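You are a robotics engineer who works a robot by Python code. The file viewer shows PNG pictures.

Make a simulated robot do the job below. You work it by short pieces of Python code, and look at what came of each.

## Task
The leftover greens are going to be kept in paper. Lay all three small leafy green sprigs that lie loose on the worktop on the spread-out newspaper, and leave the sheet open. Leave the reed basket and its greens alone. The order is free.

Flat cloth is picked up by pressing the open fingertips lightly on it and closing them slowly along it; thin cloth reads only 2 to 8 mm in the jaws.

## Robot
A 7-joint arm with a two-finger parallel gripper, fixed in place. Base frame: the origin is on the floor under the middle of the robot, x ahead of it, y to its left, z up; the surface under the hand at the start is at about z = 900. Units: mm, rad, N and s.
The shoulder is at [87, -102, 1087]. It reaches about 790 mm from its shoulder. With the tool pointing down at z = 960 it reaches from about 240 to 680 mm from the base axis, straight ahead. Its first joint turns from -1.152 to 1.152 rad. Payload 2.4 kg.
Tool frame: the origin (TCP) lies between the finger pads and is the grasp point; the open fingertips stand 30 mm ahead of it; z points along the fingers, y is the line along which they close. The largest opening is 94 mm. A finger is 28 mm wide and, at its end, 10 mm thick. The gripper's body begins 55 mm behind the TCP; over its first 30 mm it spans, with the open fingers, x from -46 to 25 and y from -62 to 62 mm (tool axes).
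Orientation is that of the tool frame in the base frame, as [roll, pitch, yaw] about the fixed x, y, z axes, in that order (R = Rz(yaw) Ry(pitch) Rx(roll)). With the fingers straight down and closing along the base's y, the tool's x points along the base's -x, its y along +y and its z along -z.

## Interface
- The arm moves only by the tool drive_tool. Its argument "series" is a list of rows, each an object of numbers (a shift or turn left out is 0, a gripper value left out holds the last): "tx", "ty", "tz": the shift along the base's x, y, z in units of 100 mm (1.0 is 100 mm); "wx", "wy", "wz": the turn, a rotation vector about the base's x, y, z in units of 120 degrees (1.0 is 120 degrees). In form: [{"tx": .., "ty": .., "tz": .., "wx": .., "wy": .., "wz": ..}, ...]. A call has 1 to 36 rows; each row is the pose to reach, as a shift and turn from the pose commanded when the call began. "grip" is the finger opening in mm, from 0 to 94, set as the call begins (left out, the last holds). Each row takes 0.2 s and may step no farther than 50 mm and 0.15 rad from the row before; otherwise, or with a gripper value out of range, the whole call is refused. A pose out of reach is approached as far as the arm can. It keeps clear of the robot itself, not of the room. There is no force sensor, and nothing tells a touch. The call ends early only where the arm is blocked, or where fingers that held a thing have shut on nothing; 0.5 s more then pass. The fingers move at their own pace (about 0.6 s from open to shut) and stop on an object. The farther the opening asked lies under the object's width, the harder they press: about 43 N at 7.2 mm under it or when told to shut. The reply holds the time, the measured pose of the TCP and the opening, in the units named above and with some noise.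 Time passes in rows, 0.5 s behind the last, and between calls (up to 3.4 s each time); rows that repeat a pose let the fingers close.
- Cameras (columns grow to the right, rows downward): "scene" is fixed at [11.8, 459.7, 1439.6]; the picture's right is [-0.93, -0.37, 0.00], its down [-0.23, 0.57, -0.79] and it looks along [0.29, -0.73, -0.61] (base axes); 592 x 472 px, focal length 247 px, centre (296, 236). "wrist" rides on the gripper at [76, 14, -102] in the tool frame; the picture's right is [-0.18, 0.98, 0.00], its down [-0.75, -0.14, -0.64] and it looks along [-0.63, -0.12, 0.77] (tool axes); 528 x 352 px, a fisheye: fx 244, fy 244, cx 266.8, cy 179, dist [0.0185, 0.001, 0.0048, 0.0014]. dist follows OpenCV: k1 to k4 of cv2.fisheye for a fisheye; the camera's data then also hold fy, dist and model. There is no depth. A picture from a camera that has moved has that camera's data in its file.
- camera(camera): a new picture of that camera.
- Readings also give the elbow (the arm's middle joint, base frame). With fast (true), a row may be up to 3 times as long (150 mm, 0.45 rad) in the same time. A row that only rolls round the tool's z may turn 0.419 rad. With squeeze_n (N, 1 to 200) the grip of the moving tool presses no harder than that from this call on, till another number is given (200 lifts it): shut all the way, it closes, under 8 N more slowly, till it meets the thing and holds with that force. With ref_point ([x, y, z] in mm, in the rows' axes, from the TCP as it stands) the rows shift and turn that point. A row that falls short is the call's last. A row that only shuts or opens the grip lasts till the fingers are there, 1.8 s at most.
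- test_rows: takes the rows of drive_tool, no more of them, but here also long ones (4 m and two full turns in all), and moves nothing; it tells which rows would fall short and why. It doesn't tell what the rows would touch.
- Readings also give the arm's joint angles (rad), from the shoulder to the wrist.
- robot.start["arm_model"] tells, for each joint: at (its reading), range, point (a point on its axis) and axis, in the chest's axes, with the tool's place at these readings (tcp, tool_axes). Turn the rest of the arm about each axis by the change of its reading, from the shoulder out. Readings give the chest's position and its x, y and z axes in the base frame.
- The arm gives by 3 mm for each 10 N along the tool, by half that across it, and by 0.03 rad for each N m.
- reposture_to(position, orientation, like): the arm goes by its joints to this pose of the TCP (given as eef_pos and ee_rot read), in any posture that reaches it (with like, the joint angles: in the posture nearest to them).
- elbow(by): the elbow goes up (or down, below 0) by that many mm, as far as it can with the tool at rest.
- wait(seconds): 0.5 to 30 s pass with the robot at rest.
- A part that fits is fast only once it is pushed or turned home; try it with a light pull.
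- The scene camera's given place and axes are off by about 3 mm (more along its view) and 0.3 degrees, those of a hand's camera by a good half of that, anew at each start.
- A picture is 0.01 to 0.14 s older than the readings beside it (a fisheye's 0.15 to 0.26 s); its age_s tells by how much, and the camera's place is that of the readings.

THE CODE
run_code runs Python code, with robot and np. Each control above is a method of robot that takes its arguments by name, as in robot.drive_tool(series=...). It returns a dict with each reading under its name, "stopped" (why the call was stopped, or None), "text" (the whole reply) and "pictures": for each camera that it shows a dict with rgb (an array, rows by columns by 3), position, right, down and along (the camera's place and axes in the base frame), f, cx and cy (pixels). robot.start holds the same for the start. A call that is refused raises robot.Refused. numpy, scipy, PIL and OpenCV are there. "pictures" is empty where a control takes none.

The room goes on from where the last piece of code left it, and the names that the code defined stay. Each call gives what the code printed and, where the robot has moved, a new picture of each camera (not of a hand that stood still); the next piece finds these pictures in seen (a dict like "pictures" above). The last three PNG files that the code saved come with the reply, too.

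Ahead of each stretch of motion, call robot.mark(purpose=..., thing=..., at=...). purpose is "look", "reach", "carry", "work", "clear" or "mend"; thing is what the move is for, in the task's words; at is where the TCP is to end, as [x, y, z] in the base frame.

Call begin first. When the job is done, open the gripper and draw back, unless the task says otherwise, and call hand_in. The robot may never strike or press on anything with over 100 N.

Request:
begin()

```text
The code runs in /workdir/runs/start0.
time_s: 0.0
eef_pos: [283.6, -357.5, 1201.4]
ee_rot: [3.141, 0.0, -3.141]
finger_gap: 93.8
joint angles: [0.869, 0.044, 0.093, 1.607, 0.0, 1.442, -0.913]
elbow: [119.6, -143.2, 1407.5]
chest position: [-0.5, -0.5, 1119.9]
chest axes: [[1.0, 0.0, 0.0], [0.0, 1.0, 0.0], [0.0, 0.0, 1.0]]
at 0 s; pictures: scene, wrist
```

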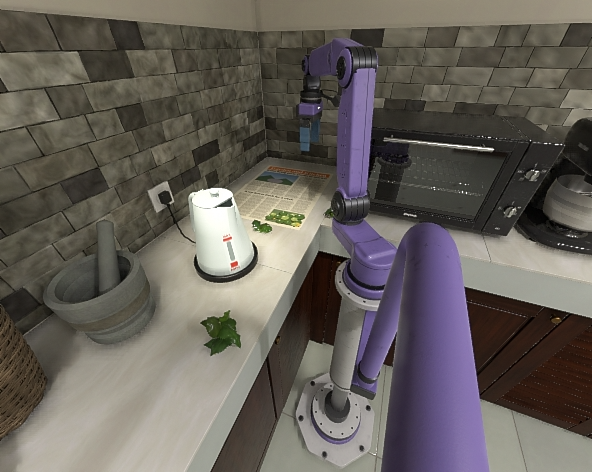

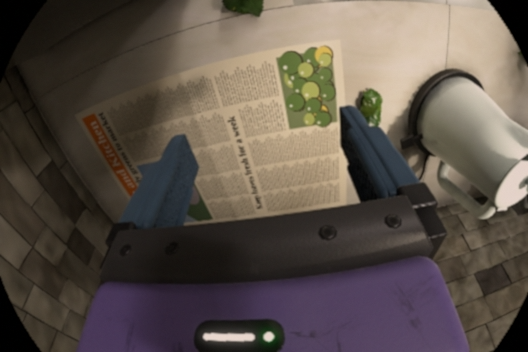

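```python
from PIL import Image
import cv2, json
S=robot.start
print(S.keys())
print(S['arm_model'])
for k,p in S['pictures'].items():
    print(k,{a:b for a,b in p.items() if a!='rgb'})
sc=S['pictures']['scene']; wr=S['pictures']['wrist']
Image.fromarray(sc['rgb']).resize((1776,1416),Image.BICUBIC).save('a.png')
Image.fromarray(wr['rgb']).resize((1584,1056),Image.BICUBIC).save('b.png')
Image.fromarray(sc['rgb'][140:290,180:380]).resize((1400,1050),Image.BICUBIC).save('c.png')
```

```text
dict_keys(['stopped', 'text', 'time_s', 'eef_pos', 'ee_rot', 'finger_gap', 'joint angles', 'elbow', 'chest position', 'chest axes', 'pictures', 'arm_model'])
{'at': [0.86848, 0.04451, 0.09233, 1.60675, -0.00017, 1.44251, -0.91298], 'range': [[-1.11701, 1.11701], [-2.25147, 2.25147], [-1.46608, 2.05949], [0.03491, 2.56563], [-2.86234, 2.86234], [-2.00713, 2.00713], [-3.00197, 3.00197]], 'point': [[0.0, 0.0, -113.0], [86.6, -102.3, -33.0], [86.6, -102.3, 0.0], [119.1, -144.4, 287.5], [173.3, -214.6, 302.8], [284.2, -358.0, 279.4], [284.2, -358.1, 216.4]], 'axis': [[0.0, 0.0, -1.0], [0.0, 0.0, -1.0], [0.7913, 0.6114, 0.0], [0.7913, 0.6114, 0.0], [0.6064, -0.7848, -0.1279], [0.7913, 0.6114, -0.0001], [0.0, -0.0001, -1.0]], 'slides': [False, False, False, False, False, False, False], 'tcp': [284.2, -358.1, 81.4], 'tool_axes': [[-1.0, -0.0001, 0.0], [-0.0001, 1.0, -0.0001], [0.0, -0.0001, -1.0]]}
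scene {'position': array([  11.8,  459.7, 1439.6]), 'right': array([-0.9298, -0.368 ,  0.    ]), 'down': array([-0.2255,  0.5697, -0.7903]), 'along': array([ 0.2909, -0.7348, -0.6127]), 'f': 247.1, 'cx': 296.0, 'cy': 236.0, 'age_s': 0.027}
wrist {'position': array([ 207.5, -343.9, 1302.5]), 'right': array([1.847e-01, 9.828e-01, 2.000e-04]), 'down': array([ 0.7531, -0.1417,  0.6424]), 'along': array([ 0.6314, -0.1185, -0.7664]), 'f': 244.0, 'cx': 266.8, 'cy': 179.0, 'fy': 244.0, 'dist': array([0.0185, 0.001 , 0.0048, 0.0014]), 'model': 'fisheye', 'age_s': 0.251}
at 0 s; pictures: a.png, b.png, c.png
```

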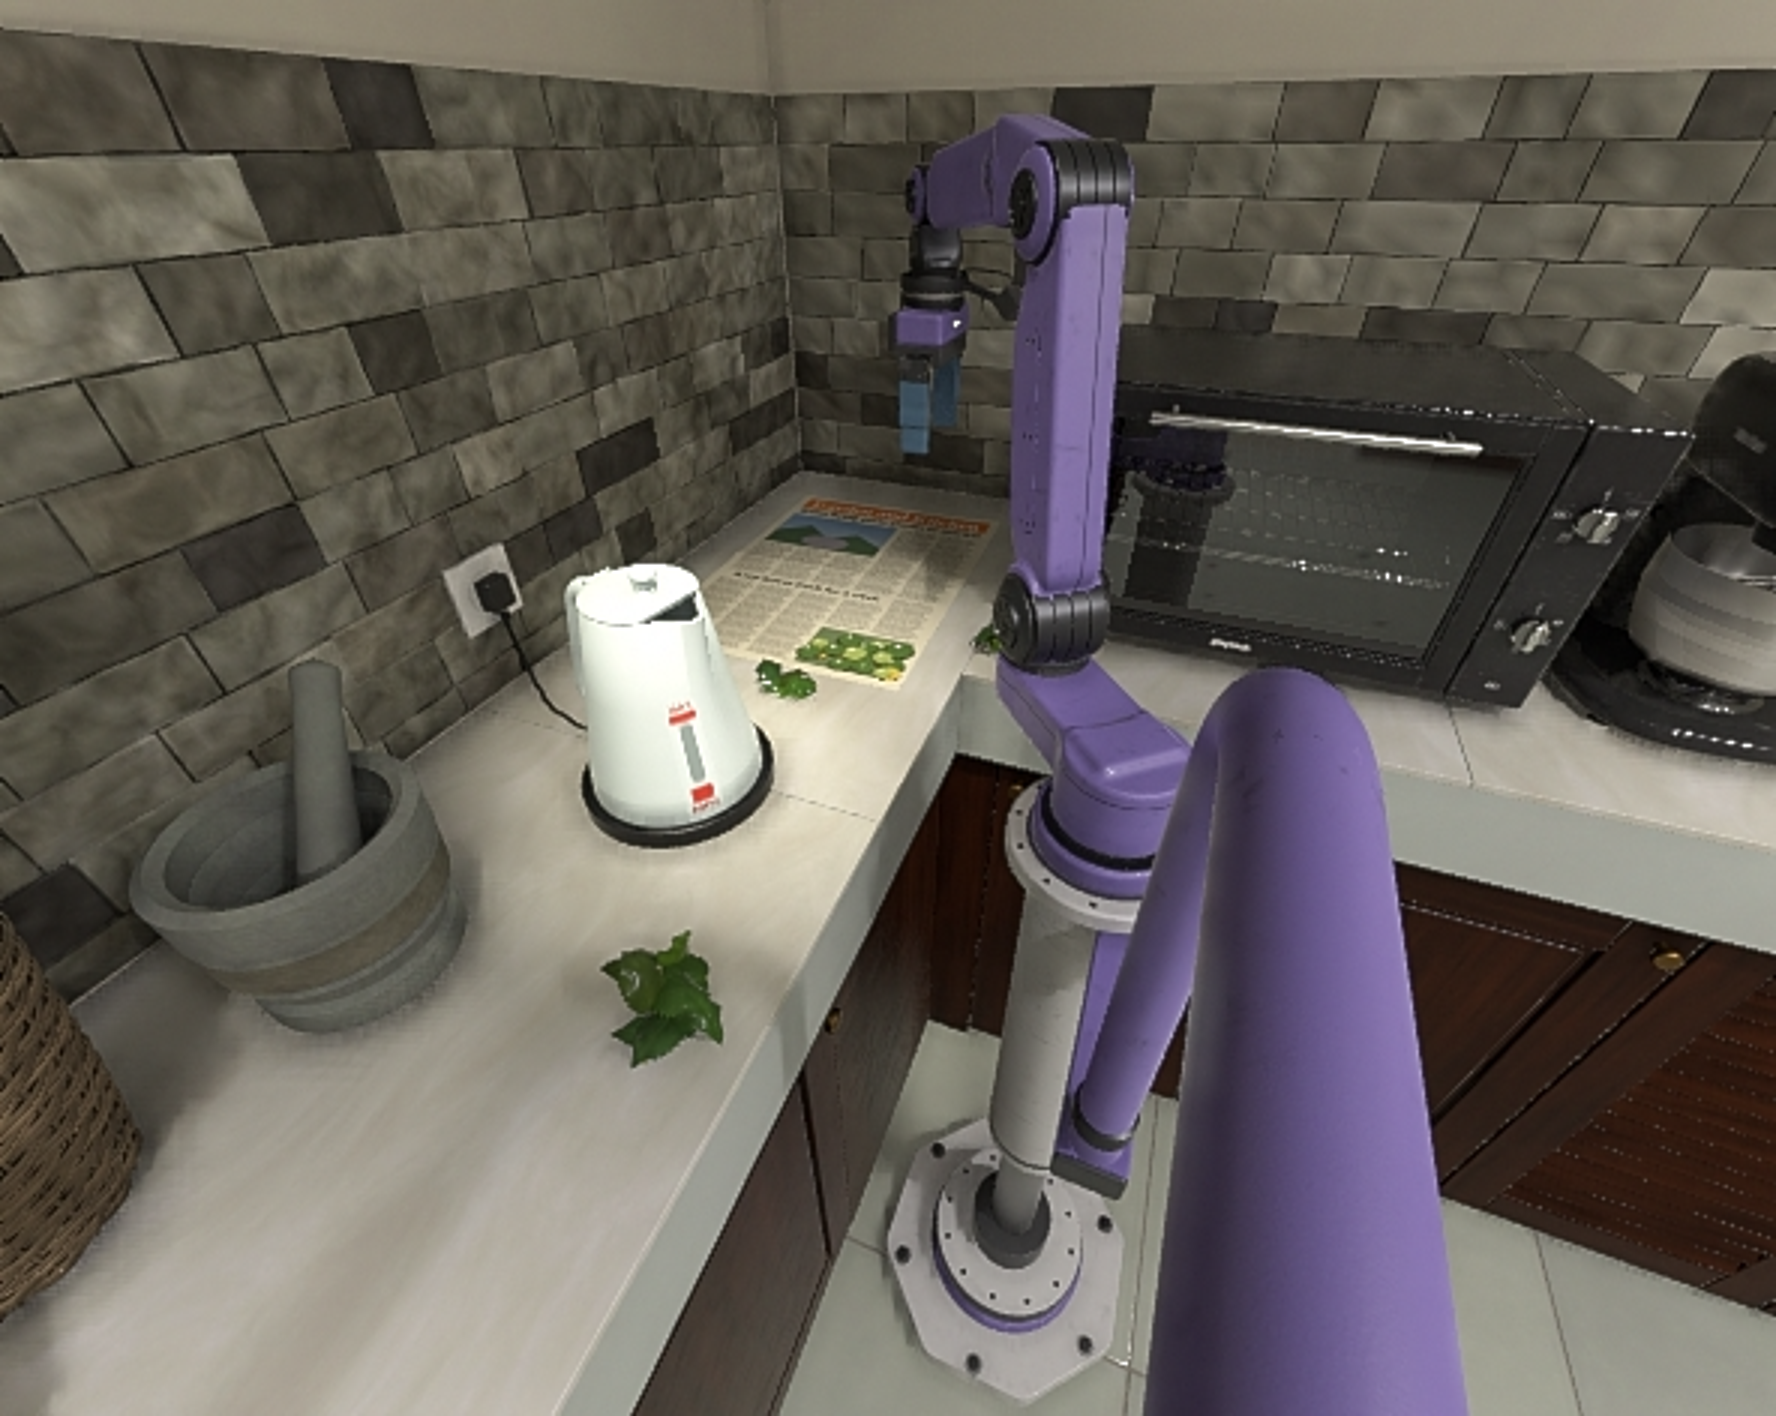

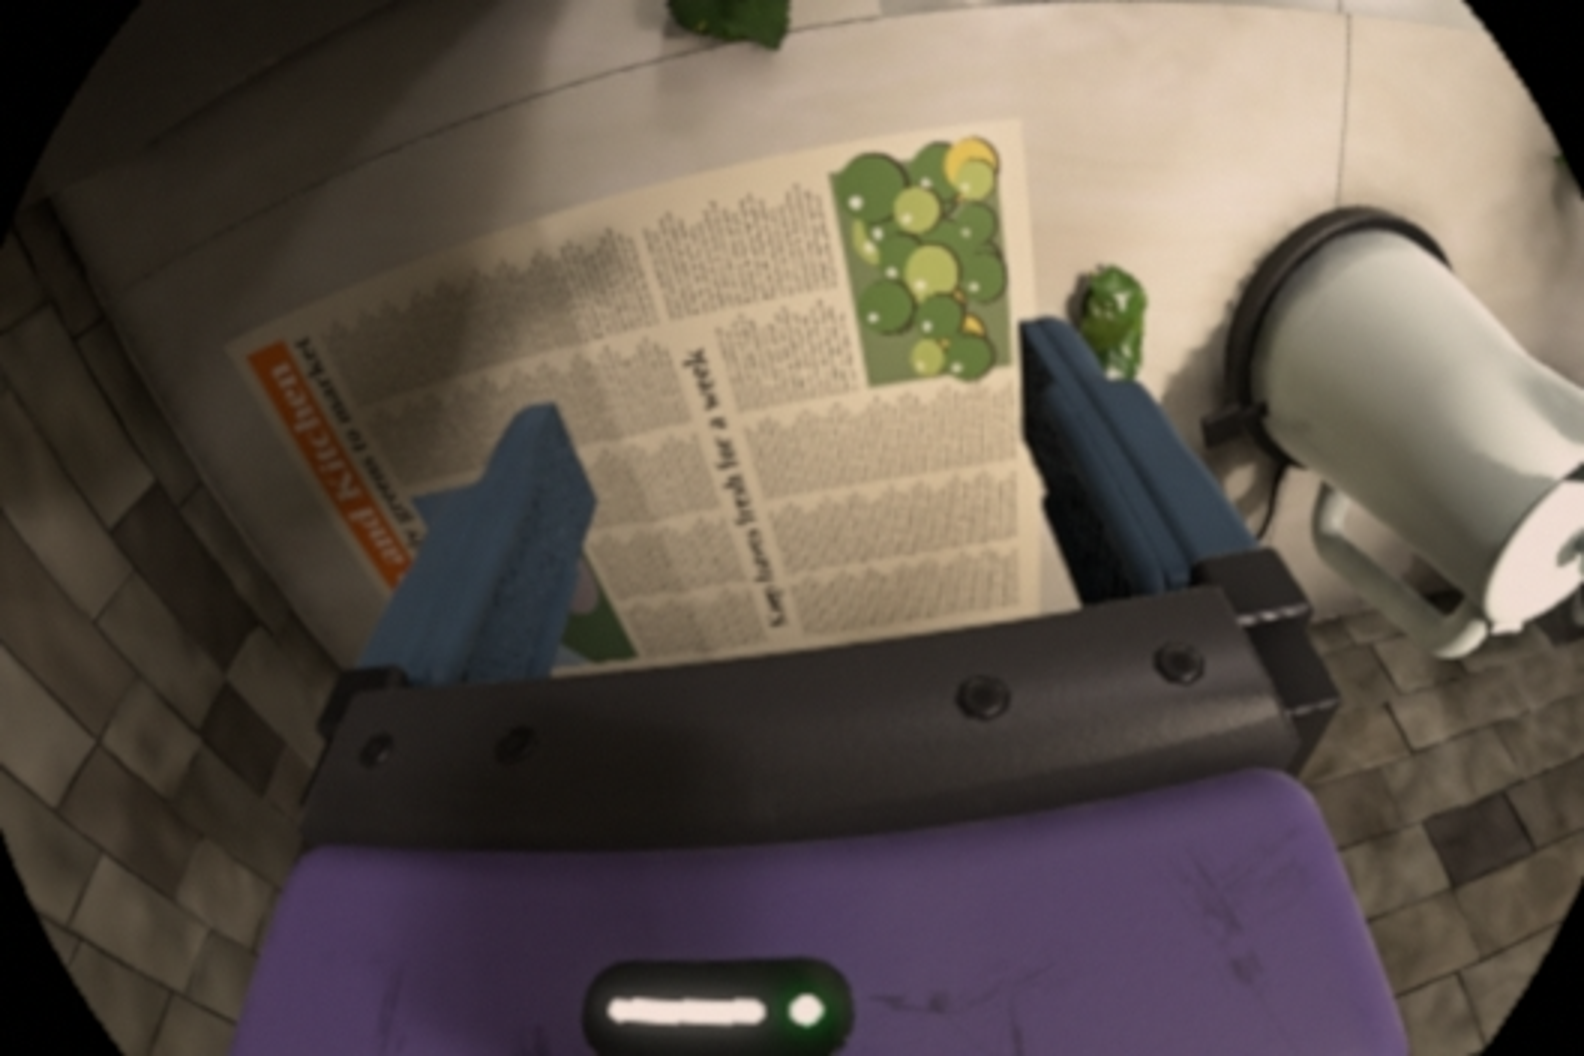

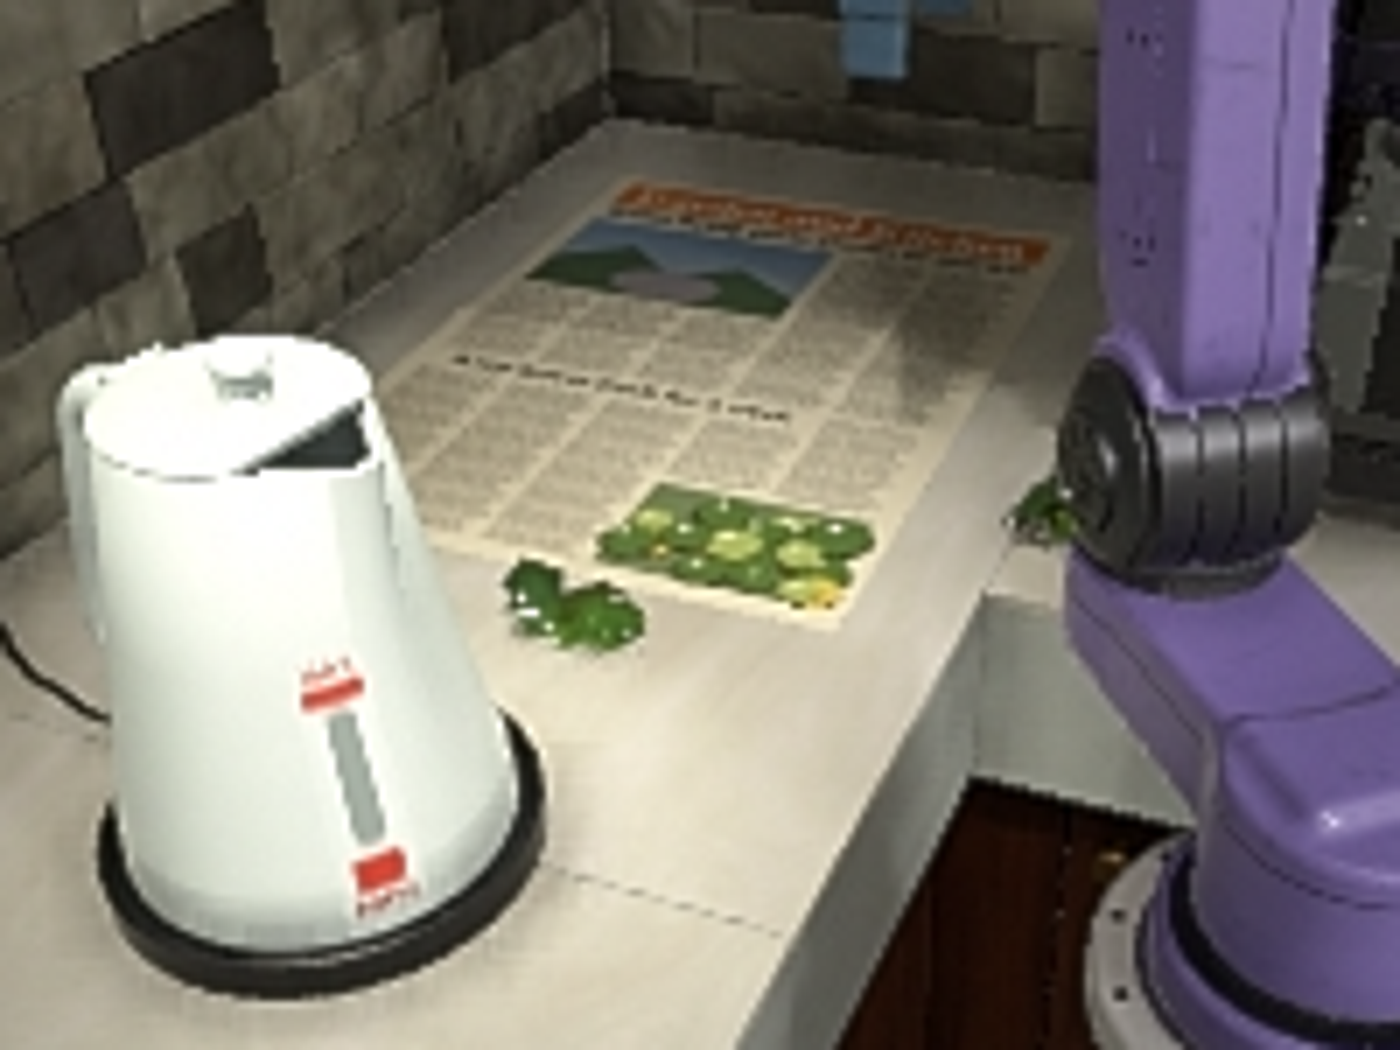

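```python
from scipy.spatial.transform import Rotation as Rot
def ray(p,u,v):
    if p.get('model')=='fisheye':
        K=np.array([[p['f'],0,p['cx']],[0,p['fy'],p['cy']],[0,0,1.]])
        x=(u-p['cx'])/p['f']; y=(v-p['cy'])/p['fy']; td=np.hypot(x,y); t=td; k=p['dist']
        for _ in range(20):
            t=td/(1+k[0]*t**2+k[1]*t**4+k[2]*t**6+k[3]*t**8)
        d=np.array([x/td*np.sin(t),y/td*np.sin(t),np.cos(t)])
    else:
        d=np.array([(u-p['cx'])/p['f'],(v-p['cy'])/p['f'],1.])
    d=d[0]*p['right']+d[1]*p['down']+d[2]*p['along']
    return np.array(p['position']),d/np.linalg.norm(d)
def onz(p,u,v,z=900):
    o,d=ray(p,u,v); return o+d*(z-o[2])/d[2]
def proj(p,P):
    P=np.asarray(P,float)-p['position']
    x=P@p['right'];y=P@p['down'];z=P@p['along']
    if p.get('model')=='fisheye':
        r=np.hypot(x,y)+1e-9;t=np.arctan2(r,z);k=p['dist']
        td=t*(1+k[0]*t**2+k[1]*t**4+k[2]*t**6+k[3]*t**8)
        return np.stack([p['cx']+p['f']*td*x/r,p['cy']+p['fy']*td*y/r],-1)
    z=np.where(z>1,z,np.nan)
    return np.stack([p['cx']+p['f']*x/z,p['cy']+p['f']*y/z],-1)
def tri(*obs):
    A=np.zeros((3,3));b=np.zeros(3);R=[ray(*o) for o in obs]
    for o,d in R:
        M=np.eye(3)-np.outer(d,d);A+=M;b+=M@o
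    P=np.linalg.solve(A,b)
    return P.round(1),[round(float(np.linalg.norm(np.cross(P-o,d))),1) for o,d in R]
def top(p,x0,x1,y0,y1,z=900,s=1.,grid=50):
    # up = +x, left = +y
    xs=x1-np.arange(int((x1-x0)*s))/s; ys=y1-np.arange(int((y1-y0)*s))/s
    X,Y=np.meshgrid(xs,ys,indexing='ij')
    uv=np.nan_to_num(proj(p,np.stack([X,Y,np.full_like(X,z)],-1)),nan=-1).astype(np.float32)
    im=cv2.remap(p['rgb'],uv[...,0],uv[...,1],cv2.INTER_CUBIC).copy()
    ov=im.copy()
    for x in range(int(np.ceil(x0/grid)*grid),int(x1),grid):
        cv2.line(ov,(0,int((x1-x)*s)),(im.shape[1],int((x1-x)*s)),(0,255,255),1)
    for y in range(int(np.ceil(y0/grid)*grid),int(y1),grid):
        cv2.line(ov,(int((y1-y)*s),0),(int((y1-y)*s),im.shape[0]),(0,255,255),1)
    im=cv2.addWeighted(im,.75,ov,.25,0)
    for x in range(int(np.ceil(x0/grid)*grid),int(x1),grid):
        cv2.putText(im,str(x),(2,int((x1-x)*s)-2),0,.4,(255,60,60),1)
    for y in range(int(np.ceil(y0/grid)*grid),int(y1),grid):
        cv2.putText(im,str(y),(int((y1-y)*s)+2,12),0,.4,(255,60,60),1)
    return im
f3=lambda u,v:((u+.5)/3-.5,(v+.5)/3-.5)
print('paper corner',tri((sc,*f3(898,689)),(wr,*f3(1020,119))))
print('paper corner2',tri((sc,*f3(1002,519)),(wr,*f3(224,345))))
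print('pic corner',tri((sc,*f3(823,627)),(wr,*f3(868,386))))
print('seam',tri((sc,*f3(877,821)),(wr,*f3(1349,14))))
for n,uv in dict(A=(665,997),B=(786,682),C=(988,640)).items(): print(n,onz(sc,*f3(*uv),912))
print('kettle knob',tri((sc,*f3(643,576)),(wr,*f3(1584,555))))
Image.fromarray(top(sc,-150,700,-850,550,s=1.2)).save('a.png')
Image.fromarray(top(wr,-150,700,-850,550,s=1.2)).save('b.png')
Image.fromarray(sc['rgb'][295:370,185:260]).resize((900,900),Image.BICUBIC).save('c.png')
```

```text
paper corner (array([ 275.3, -236.3,  894.2]), [0.0, 0.0])
paper corner2 (array([ 286.3, -786.9,  894.1]), [0.8, 0.8])
pic corner (array([ 430.9, -343. ,  888.9]), [1.0, 1.0])
seam (array([213.3, -19.8, 893.5]), [1.2, 1.2])
A [289.58696454 228.94174938 912.        ]
B [ 398.79690766 -176.78099808  912.        ]
C [ 195.49782036 -359.36002373  912.        ]
kettle knob (array([ 423.6,   -0. , 1137.1]), [0.4, 0.4])
at 0 s; pictures: a.png, b.png, c.png
```

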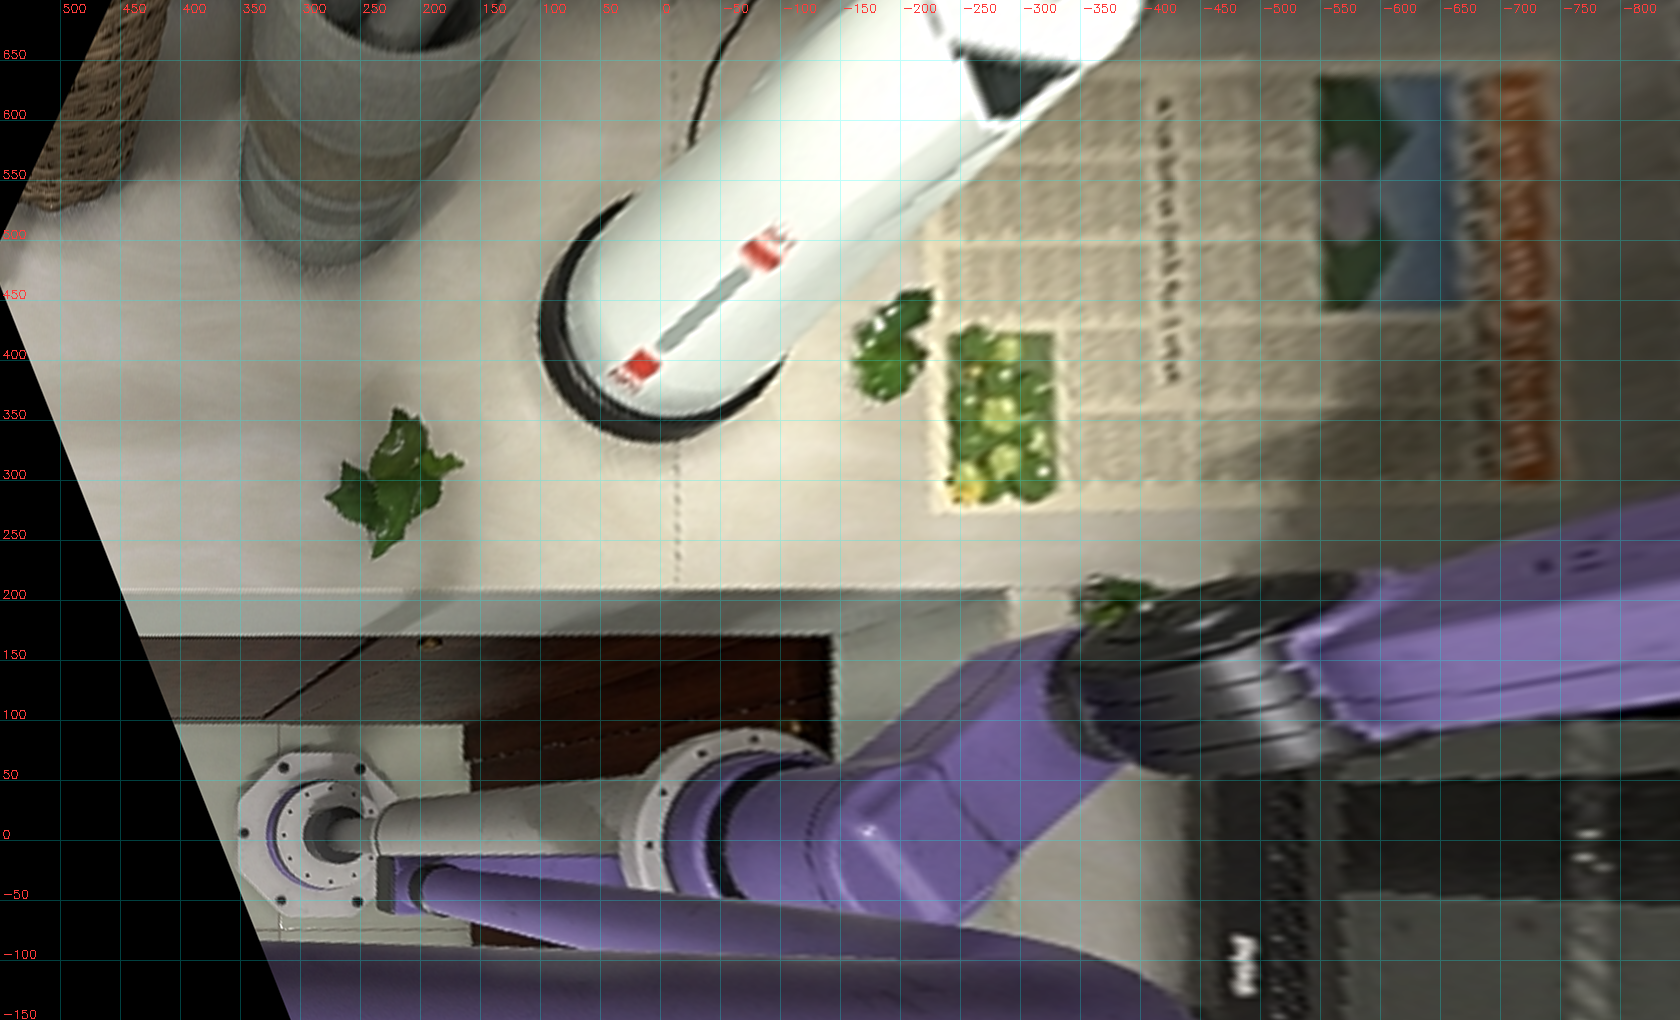

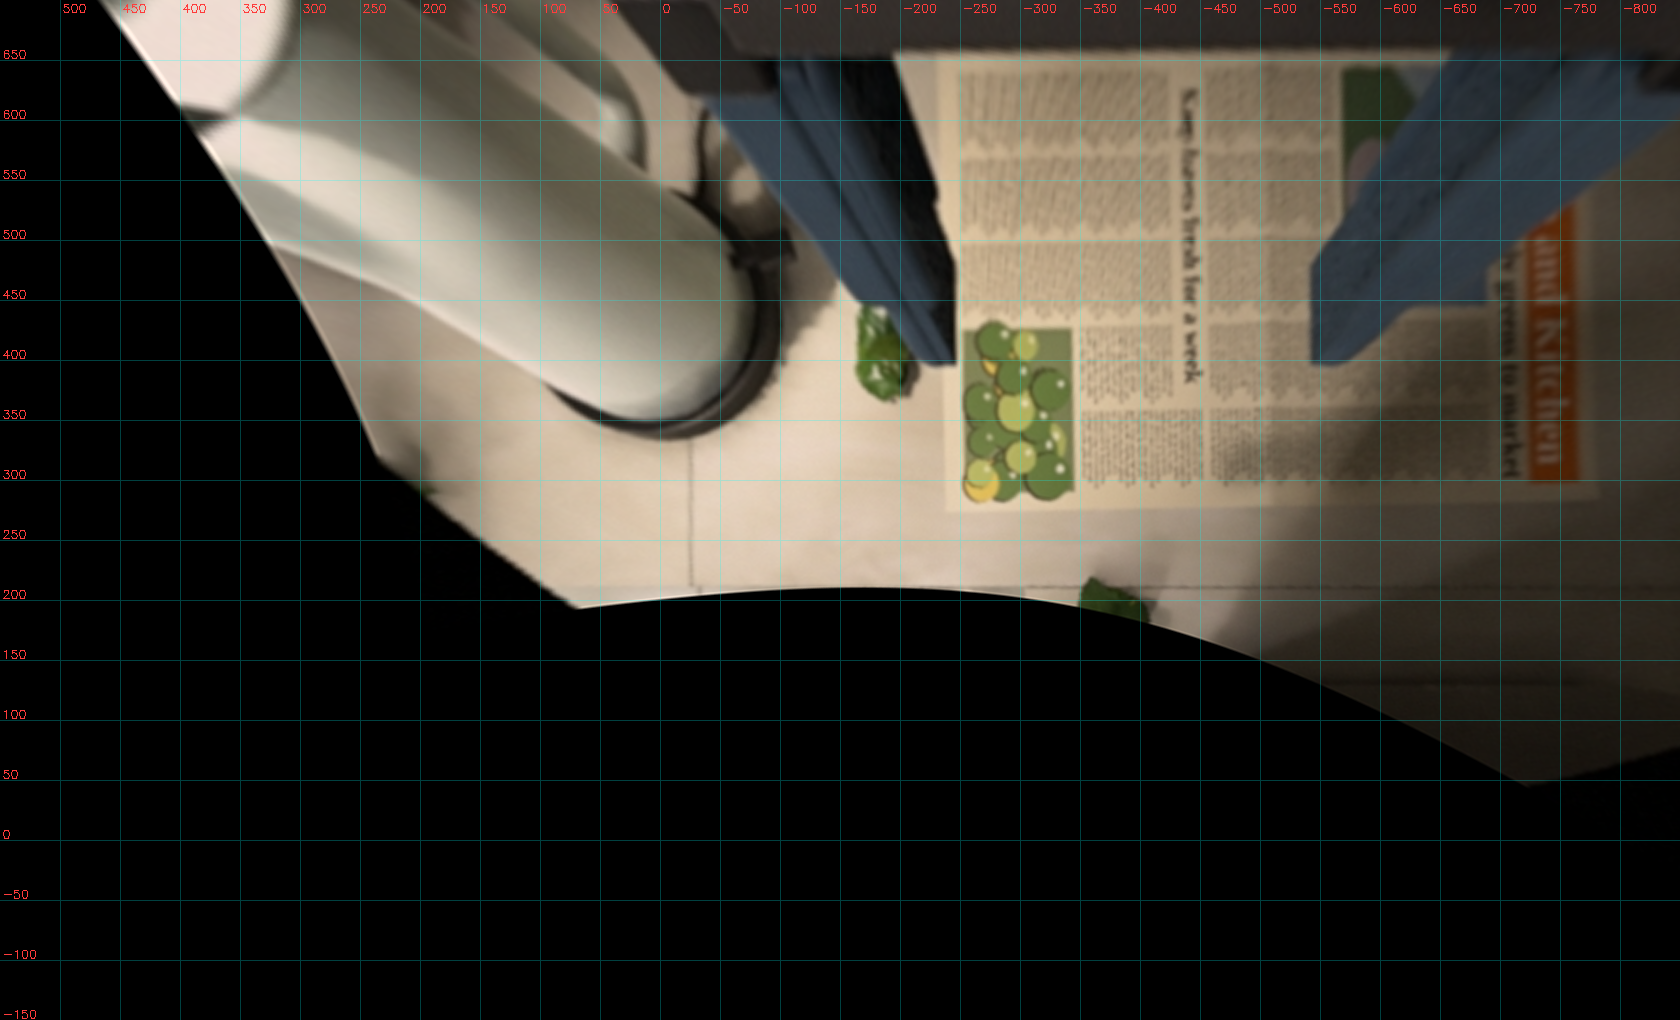

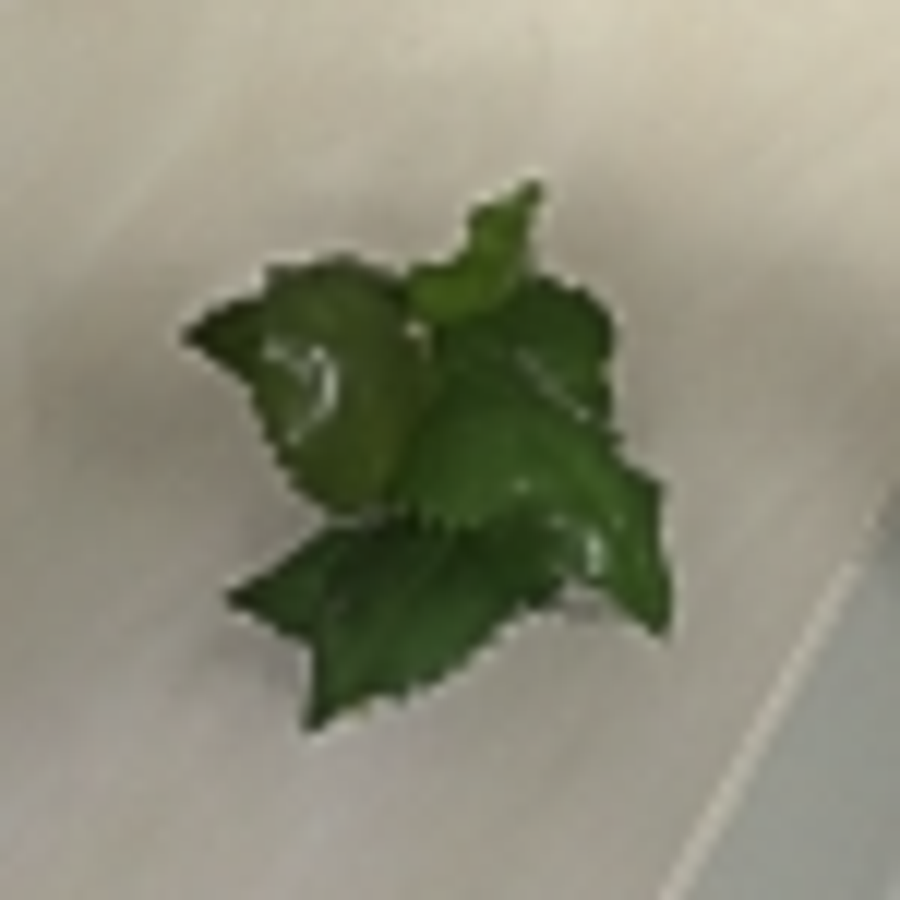

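```python
from scipy.interpolate import CubicSpline, PchipInterpolator
R0=Rot.from_matrix(np.diag([-1.,1,-1]))
cmd={'p':np.array([284.,-357.9,1201.4]),'R':R0}
def RY(deg): return Rot.from_euler('z',deg,degrees=True)*R0
def plan(wps,R=None,step=42.,astep=.13,nmin=3,rfrac=(0,1)):
    P=np.array([cmd['p']]+[np.array(w,float) for w in wps]); R=cmd['R'] if R is None else R
    rv=(R*cmd['R'].inv()).as_rotvec()
    s=np.r_[0,np.cumsum(np.linalg.norm(np.diff(P,axis=0),axis=1)+1e-6)]
    Q=PchipInterpolator(s,P)(np.linspace(0,s[-1],600))
    a=np.r_[0,np.cumsum(np.linalg.norm(np.diff(Q,axis=0),axis=1)+1e-9)];L=a[-1]
    for n in range(nmin,37):
        k=np.arange(n)+.5; v=np.minimum(1,np.minimum(k,n-k)/2.5); u=np.cumsum(v)/v.sum()
        pts=np.stack([np.interp(u*L,a,Q[:,i]) for i in range(3)],1)
        w=np.clip((u-rfrac[0])/(rfrac[1]-rfrac[0]),0,1)
        if np.diff(np.r_[0,u]).max()*L<=step and np.diff(np.r_[0,w]).max()*np.linalg.norm(rv)<=astep: break
    else: raise ValueError('too long')
    rows=[]
    for q,ww in zip(pts,w):
        d=(q-cmd['p'])/100; r=rv*ww/np.radians(120)
        rows.append(dict(tx=float(d[0]),ty=float(d[1]),tz=float(d[2]),wx=float(r[0]),wy=float(r[1]),wz=float(r[2])))
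    return rows,pts,R
def go(wps,R=None,grip=None,squeeze=None,**k):
    rows,pts,R=plan(wps,R,**k); kw={}
    if grip is not None: kw['grip']=grip
    if squeeze is not None: kw['squeeze_n']=squeeze
    r=robot.drive_tool(series=rows,**kw)
    cmd['p']=pts[-1].copy();cmd['R']=R
    print(r['text'],'| stopped:',r['stopped'],'| cmd',cmd['p'].round(1)); return r
def test(wps,R=None,**k):
    rows,pts,R=plan(wps,R,**k); r=robot.test_rows(series=rows); print(len(rows),r['text']); return r
test([[400,-192,1030],[402,-188,932]],RY(-10))
robot.mark(purpose='reach',thing='leafy green sprig between kettle and newspaper',at=[402,-190,1010])
r=go([[395,-200,1060],[402,-190,1010]],RY(-10),grip=84)
print(r['pictures'].keys())
```

```text
12 every row is in reach
time_s: 2.4
eef_pos: [401.9, -189.4, 1009.2]
ee_rot: [3.138, -0.006, 2.971]
finger_gap: 83.8
joint angles: [0.457, -0.024, 0.302, 2.108, 0.002, 0.735, -0.264]
elbow: [222.0, -106.2, 1390.2]
joints allow a turn about the tool's z of: [3.491, -2.967]
chest position: [-0.5, -0.5, 1119.9]
chest axes: [[1.0, 0.0, 0.0], [0.0, 1.0, 0.0], [0.0, 0.0, 1.0]] | stopped: None | cmd [ 402. -190. 1010.]
dict_keys([])
at 2 s; pictures: scene, wrist
```

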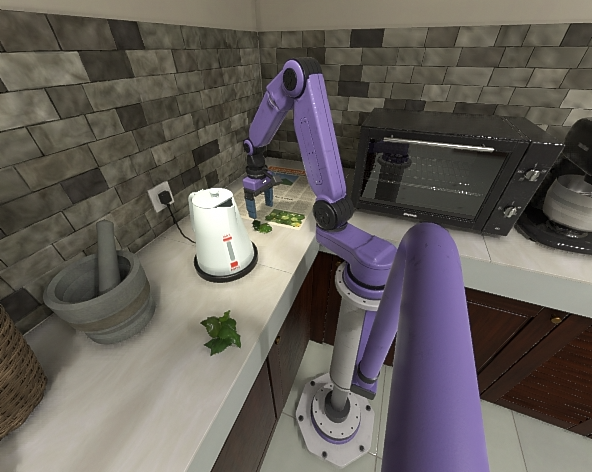

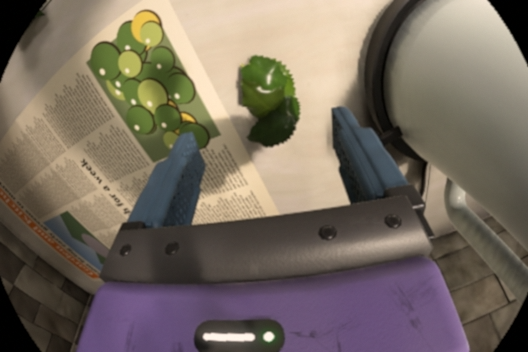

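```python
w1=seen['wrist'];s1=seen['scene']
def ortho(p,x0,x1,y0,y1,z,s=1.):
    xs=x1-np.arange(int((x1-x0)*s))/s; ys=y1-np.arange(int((y1-y0)*s))/s
    X,Y=np.meshgrid(xs,ys,indexing='ij')
    uv=np.nan_to_num(proj(p,np.stack([X,Y,np.full_like(X,z)],-1)),nan=-1).astype(np.float32)
    return cv2.remap(p['rgb'],uv[...,0],uv[...,1],cv2.INTER_CUBIC)
def ncc(a,b):
    a=a.astype(float).mean(-1);b=b.astype(float).mean(-1);a-=a.mean();b-=b.mean();return (a*b).sum()/np.sqrt((a*a).sum()*(b*b).sum())
for z in range(888,908,2):
    box=(285,385,-350,-248)
    print(z,round(ncc(ortho(wr,*box,z),ortho(w1,*box,z)),3),round(ncc(ortho(sc,*box,z),ortho(w1,*box,z)),3))
Image.fromarray(w1['rgb']).resize((1584,1056),Image.BICUBIC).save('a.png')
Image.fromarray(np.vstack([np.hstack([top(p,330,490,-270,-110,z=z,s=3,grid=20) for p in (sc,wr,w1)]) for z in (900,915,930)])).save('b.png')
```

```text
888 0.564 0.694
890 0.749 0.732
892 0.86 0.7
894 0.837 0.602
896 0.698 0.479
898 0.531 0.369
900 0.406 0.28
902 0.325 0.201
904 0.279 0.143
906 0.249 0.104
at 2 s; pictures: a.png, b.png
```

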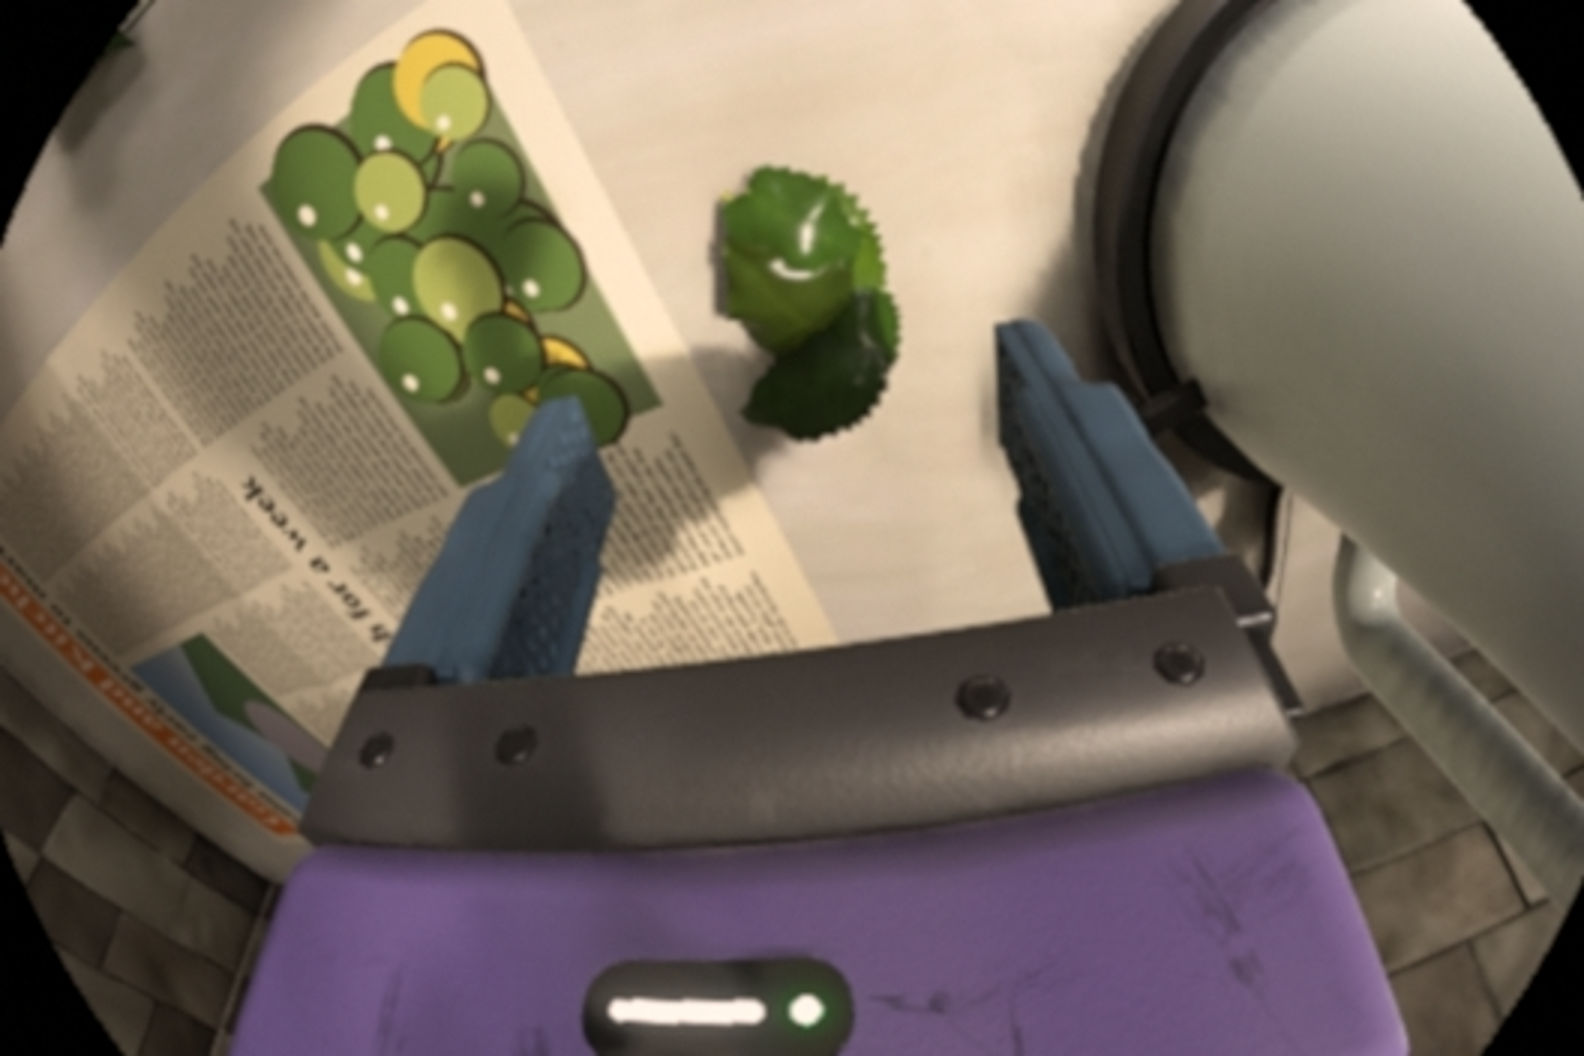

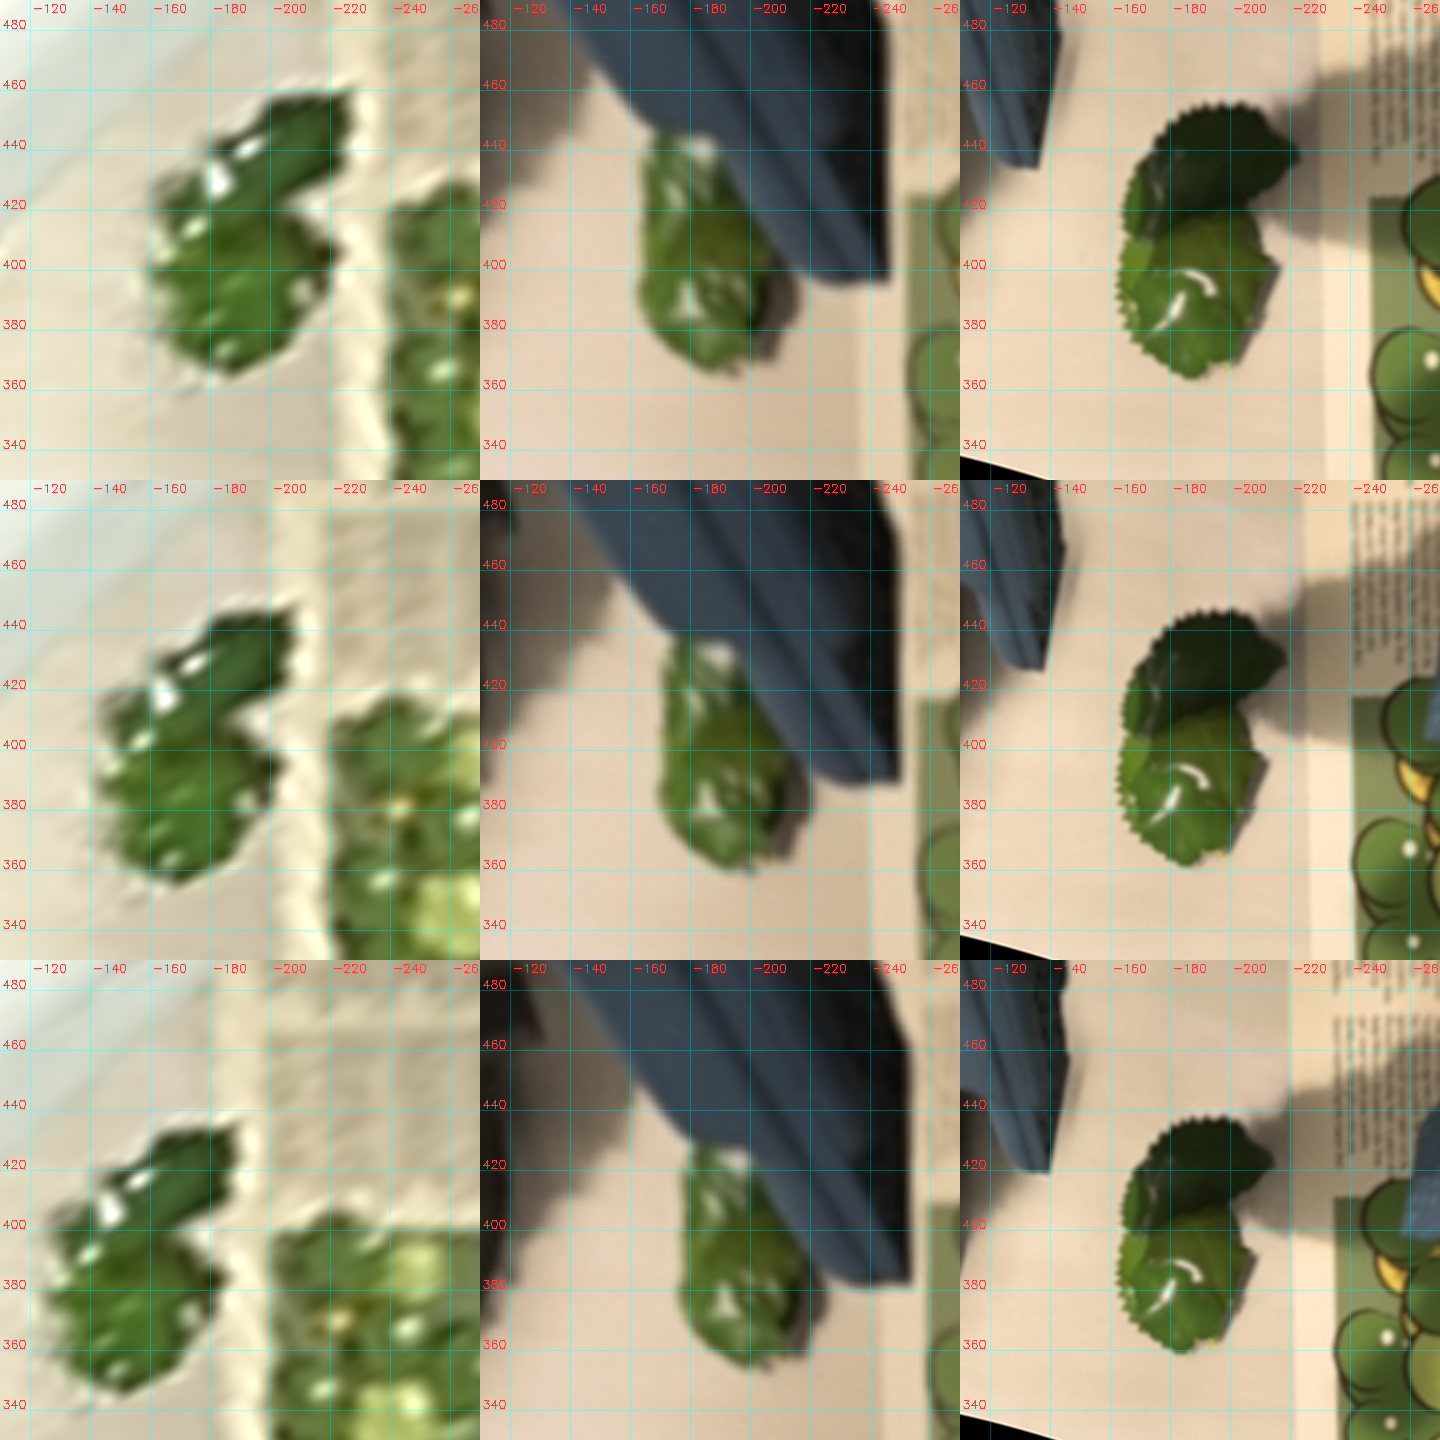

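```python
from scipy.optimize import least_squares
def matches(pa,pb,pts,z=893,h=22,s=2,m=10):
    out=[]
    for x,y in pts:
        a=ortho(pa,x-h,x+h,y-h,y+h,z,s).astype(np.float32).mean(-1)
        b=ortho(pb,x-h-m,x+h+m,y-h-m,y+h+m,z,s).astype(np.float32).mean(-1)
        if a.min()<3 or b.min()<3: continue
        fl=lambda q:(lambda l:cv2.GaussianBlur(l,(0,0),2.5)-cv2.GaussianBlur(l,(0,0),12))(np.log(q+5))
        c=cv2.matchTemplate(fl(b),fl(a),cv2.TM_CCOEFF_NORMED); _,v,_,(j,i)=cv2.minMaxLoc(c)
        if v>.75 and 0<i<2*m*s and 0<j<2*m*s:
            dx=m-i/s;dy=m-j/s; out.append((x,y,dx,dy,round(v,2)))
    return np.array(out)
pts=[(x,y) for x in range(290,640,25) for y in range(-600,-240,25)]
M=matches(w1,wr,pts);print(M)
def pert(p,rv,dp=0):
    q=dict(p);Rr=Rot.from_rotvec(rv)
    for k in('right','down','along'):q[k]=Rr.apply(p[k])
    q['position']=p['position']+dp
    return q
ua=[proj(w1,[m[0],m[1],893]) for m in M];ub=[proj(wr,[m[0]+m[2],m[1]+m[3],893]) for m in M]
def res(t):
    a=pert(w1,t[1:4],t[7:10]);b=pert(wr,t[4:7])
    e=[(onz(a,*u,t[0])-onz(b,*v,t[0]))[:2]/.5 for u,v in zip(ua,ub)]
    return np.r_[np.ravel(e),t[1:7]/.004,t[7:10]/1.]
o=least_squares(res,np.r_[893,np.zeros(9)],loss='soft_l1',x_scale=np.r_[1,[.001]*6,1,1,1]);print(o.x.round(4),np.sqrt(np.linalg.inv(o.jac.T@o.jac)[0,0]))
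im=cv2.resize(w1['rgb'],None,fx=3,fy=3,interpolation=cv2.INTER_CUBIC)
Rm=Rot.from_euler('xyz',r['ee_rot'])
for x in(-14,14):
  for y in(-52,-42,42,52):
    u=proj(w1,np.array(r['eef_pos'])+Rm.apply([x,y,30]));cv2.circle(im,tuple(int(t) for t in (u+.5)*3),3,(255,0,0),-1)
Image.fromarray(im).save('a.png')
Image.fromarray(s1['rgb'][100:290,180:430]).resize((1500,1140),Image.BICUBIC).save('b.png')
```

```text
[[ 2.90e+02 -5.50e+02  1.50e+00  5.00e-01  9.10e-01]
 [ 2.90e+02 -5.25e+02  2.00e+00  2.50e+00  8.40e-01]
 [ 2.90e+02 -5.00e+02  1.50e+00  2.00e+00  8.40e-01]
 [ 2.90e+02 -4.75e+02  1.00e+00  0.00e+00  8.50e-01]
 [ 2.90e+02 -4.50e+02  1.00e+00 -5.00e-01  9.00e-01]
 [ 2.90e+02 -4.25e+02  1.50e+00 -5.00e-01  8.70e-01]
 [ 2.90e+02 -4.00e+02  1.50e+00 -5.00e-01  9.20e-01]
 [ 2.90e+02 -3.75e+02  1.00e+00 -5.00e-01  8.80e-01]
 [ 2.90e+02 -3.50e+02  1.00e+00 -1.00e+00  9.90e-01]
 [ 2.90e+02 -3.25e+02  1.00e+00 -1.00e+00  9.70e-01]
 [ 2.90e+02 -3.00e+02  1.00e+00 -5.00e-01  9.60e-01]
 [ 3.15e+02 -5.75e+02  1.00e+00  5.00e-01  8.00e-01]
 [ 3.15e+02 -5.50e+02  1.50e+00  0.00e+00  8.50e-01]
 [ 3.15e+02 -5.25e+02  2.50e+00  2.50e+00  7.80e-01]
 [ 3.15e+02 -4.50e+02  1.00e+00 -5.00e-01  8.60e-01]
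 [ 3.15e+02 -4.00e+02  1.00e+00 -5.00e-01  7.60e-01]
 [ 3.15e+02 -3.50e+02  1.50e+00 -1.00e+00  9.70e-01]
 [ 3.15e+02 -3.25e+02  1.50e+00 -1.00e+00  9.70e-01]
 [ 3.15e+02 -3.00e+02  1.00e+00 -1.00e+00  9.40e-01]
 [ 3.15e+02 -2.75e+02  1.00e+00 -1.00e+00  8.80e-01]
 [ 3.15e+02 -2.50e+02  1.00e+00 -1.00e+00  9.60e-01]
 [ 3.40e+02 -4.50e+02  2.00e+00 -5.00e-01  7.90e-01]
 [ 3.40e+02 -3.50e+02  1.50e+00 -5.00e-01  9.80e-01]
 [ 3.40e+02 -3.25e+02  1.50e+00 -1.00e+00  9.70e-01]
 [ 3.40e+02 -3.00e+02  1.50e+00 -5.00e-01  9.30e-01]
 [ 3.40e+02 -2.50e+02  1.00e+00 -1.00e+00  9.30e-01]
 [ 3.65e+02 -6.00e+02  1.50e+00  1.50e+00  8.60e-01]
 [ 3.65e+02 -5.75e+02  1.00e+00  1.00e+00  8.70e-01]
 [ 3.65e+02 -5.50e+02  1.50e+00  5.00e-01  9.00e-01]
 [ 3.65e+02 -5.25e+02  1.50e+00  3.00e+00  8.80e-01]
 [ 3.65e+02 -5.00e+02  2.00e+00  2.50e+00  8.30e-01]
 [ 3.65e+02 -4.75e+02  2.00e+00  0.00e+00  8.30e-01]
 [ 3.65e+02 -4.50e+02  1.50e+00  0.00e+00  9.00e-01]
 [ 3.65e+02 -4.25e+02  1.50e+00 -5.00e-01  9.00e-01]
 [ 3.65e+02 -4.00e+02  1.00e+00 -5.00e-01  8.20e-01]
 [ 3.65e+02 -3.75e+02  1.00e+00 -5.00e-01  7.60e-01]
 [ 3.65e+02 -3.50e+02  1.50e+00 -5.00e-01  9.60e-01]
 [ 3.65e+02 -3.25e+02  1.50e+00 -5.00e-01  9.70e-01]
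 [ 3.65e+02 -3.00e+02  1.50e+00 -5.00e-01  9.10e-01]
 [ 3.65e+02 -2.50e+02  1.50e+00 -1.00e+00  9.40e-01]
 [ 3.90e+02 -5.00e+02  1.50e+00  3.00e+00  8.10e-01]
 [ 3.90e+02 -4.75e+02  1.50e+00  0.00e+00  8.60e-01]
 [ 3.90e+02 -4.50e+02  1.50e+00  0.00e+00  9.50e-01]
 [ 3.90e+02 -4.25e+02  1.50e+00  0.00e+00  8.80e-01]
 [ 3.90e+02 -3.50e+02  1.50e+00 -5.00e-01  9.60e-01]
 [ 3.90e+02 -3.25e+02  1.50e+00 -5.00e-01  9.40e-01]
 [ 3.90e+02 -3.00e+02  1.00e+00 -1.00e+00  8.70e-01]
 [ 3.90e+02 -2.75e+02  1.50e+00 -1.00e+00  8.30e-01]
 [ 4.15e+02 -5.00e+02  2.00e+00  4.00e+00  8.10e-01]
 [ 4.15e+02 -4.75e+02  2.00e+00 -5.00e-01  8.70e-01]
 [ 4.15e+02 -4.50e+02  1.50e+00  0.00e+00  9.50e-01]
 [ 4.15e+02 -4.25e+02  1.50e+00  0.00e+00  8.90e-01]
 [ 4.15e+02 -3.50e+02  2.50e+00 -5.00e-01  8.70e-01]
 [ 4.15e+02 -3.25e+02  2.50e+00 -1.00e+00  8.00e-01]
 [ 4.40e+02 -5.00e+02  1.50e+00  3.00e+00  8.90e-01]
 [ 4.40e+02 -4.75e+02  1.50e+00  0.00e+00  9.10e-01]
 [ 4.40e+02 -4.50e+02  1.50e+00  0.00e+00  9.60e-01]
 [ 4.40e+02 -4.25e+02  1.50e+00 -5.00e-01  9.10e-01]
 [ 4.65e+02 -4.75e+02  1.00e+00  5.00e-01  8.00e-01]
 [ 4.65e+02 -4.50e+02  1.50e+00  0.00e+00  9.20e-01]]
[ 8.913894e+02  5.900000e-03  1.900000e-03  8.000000e-04  2.700000e-03
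  4.300000e-03  3.000000e-04  1.810000e-01 -1.748000e-01  3.132000e-01] 1.871562251133262
at 2 s; pictures: a.png, b.png
```

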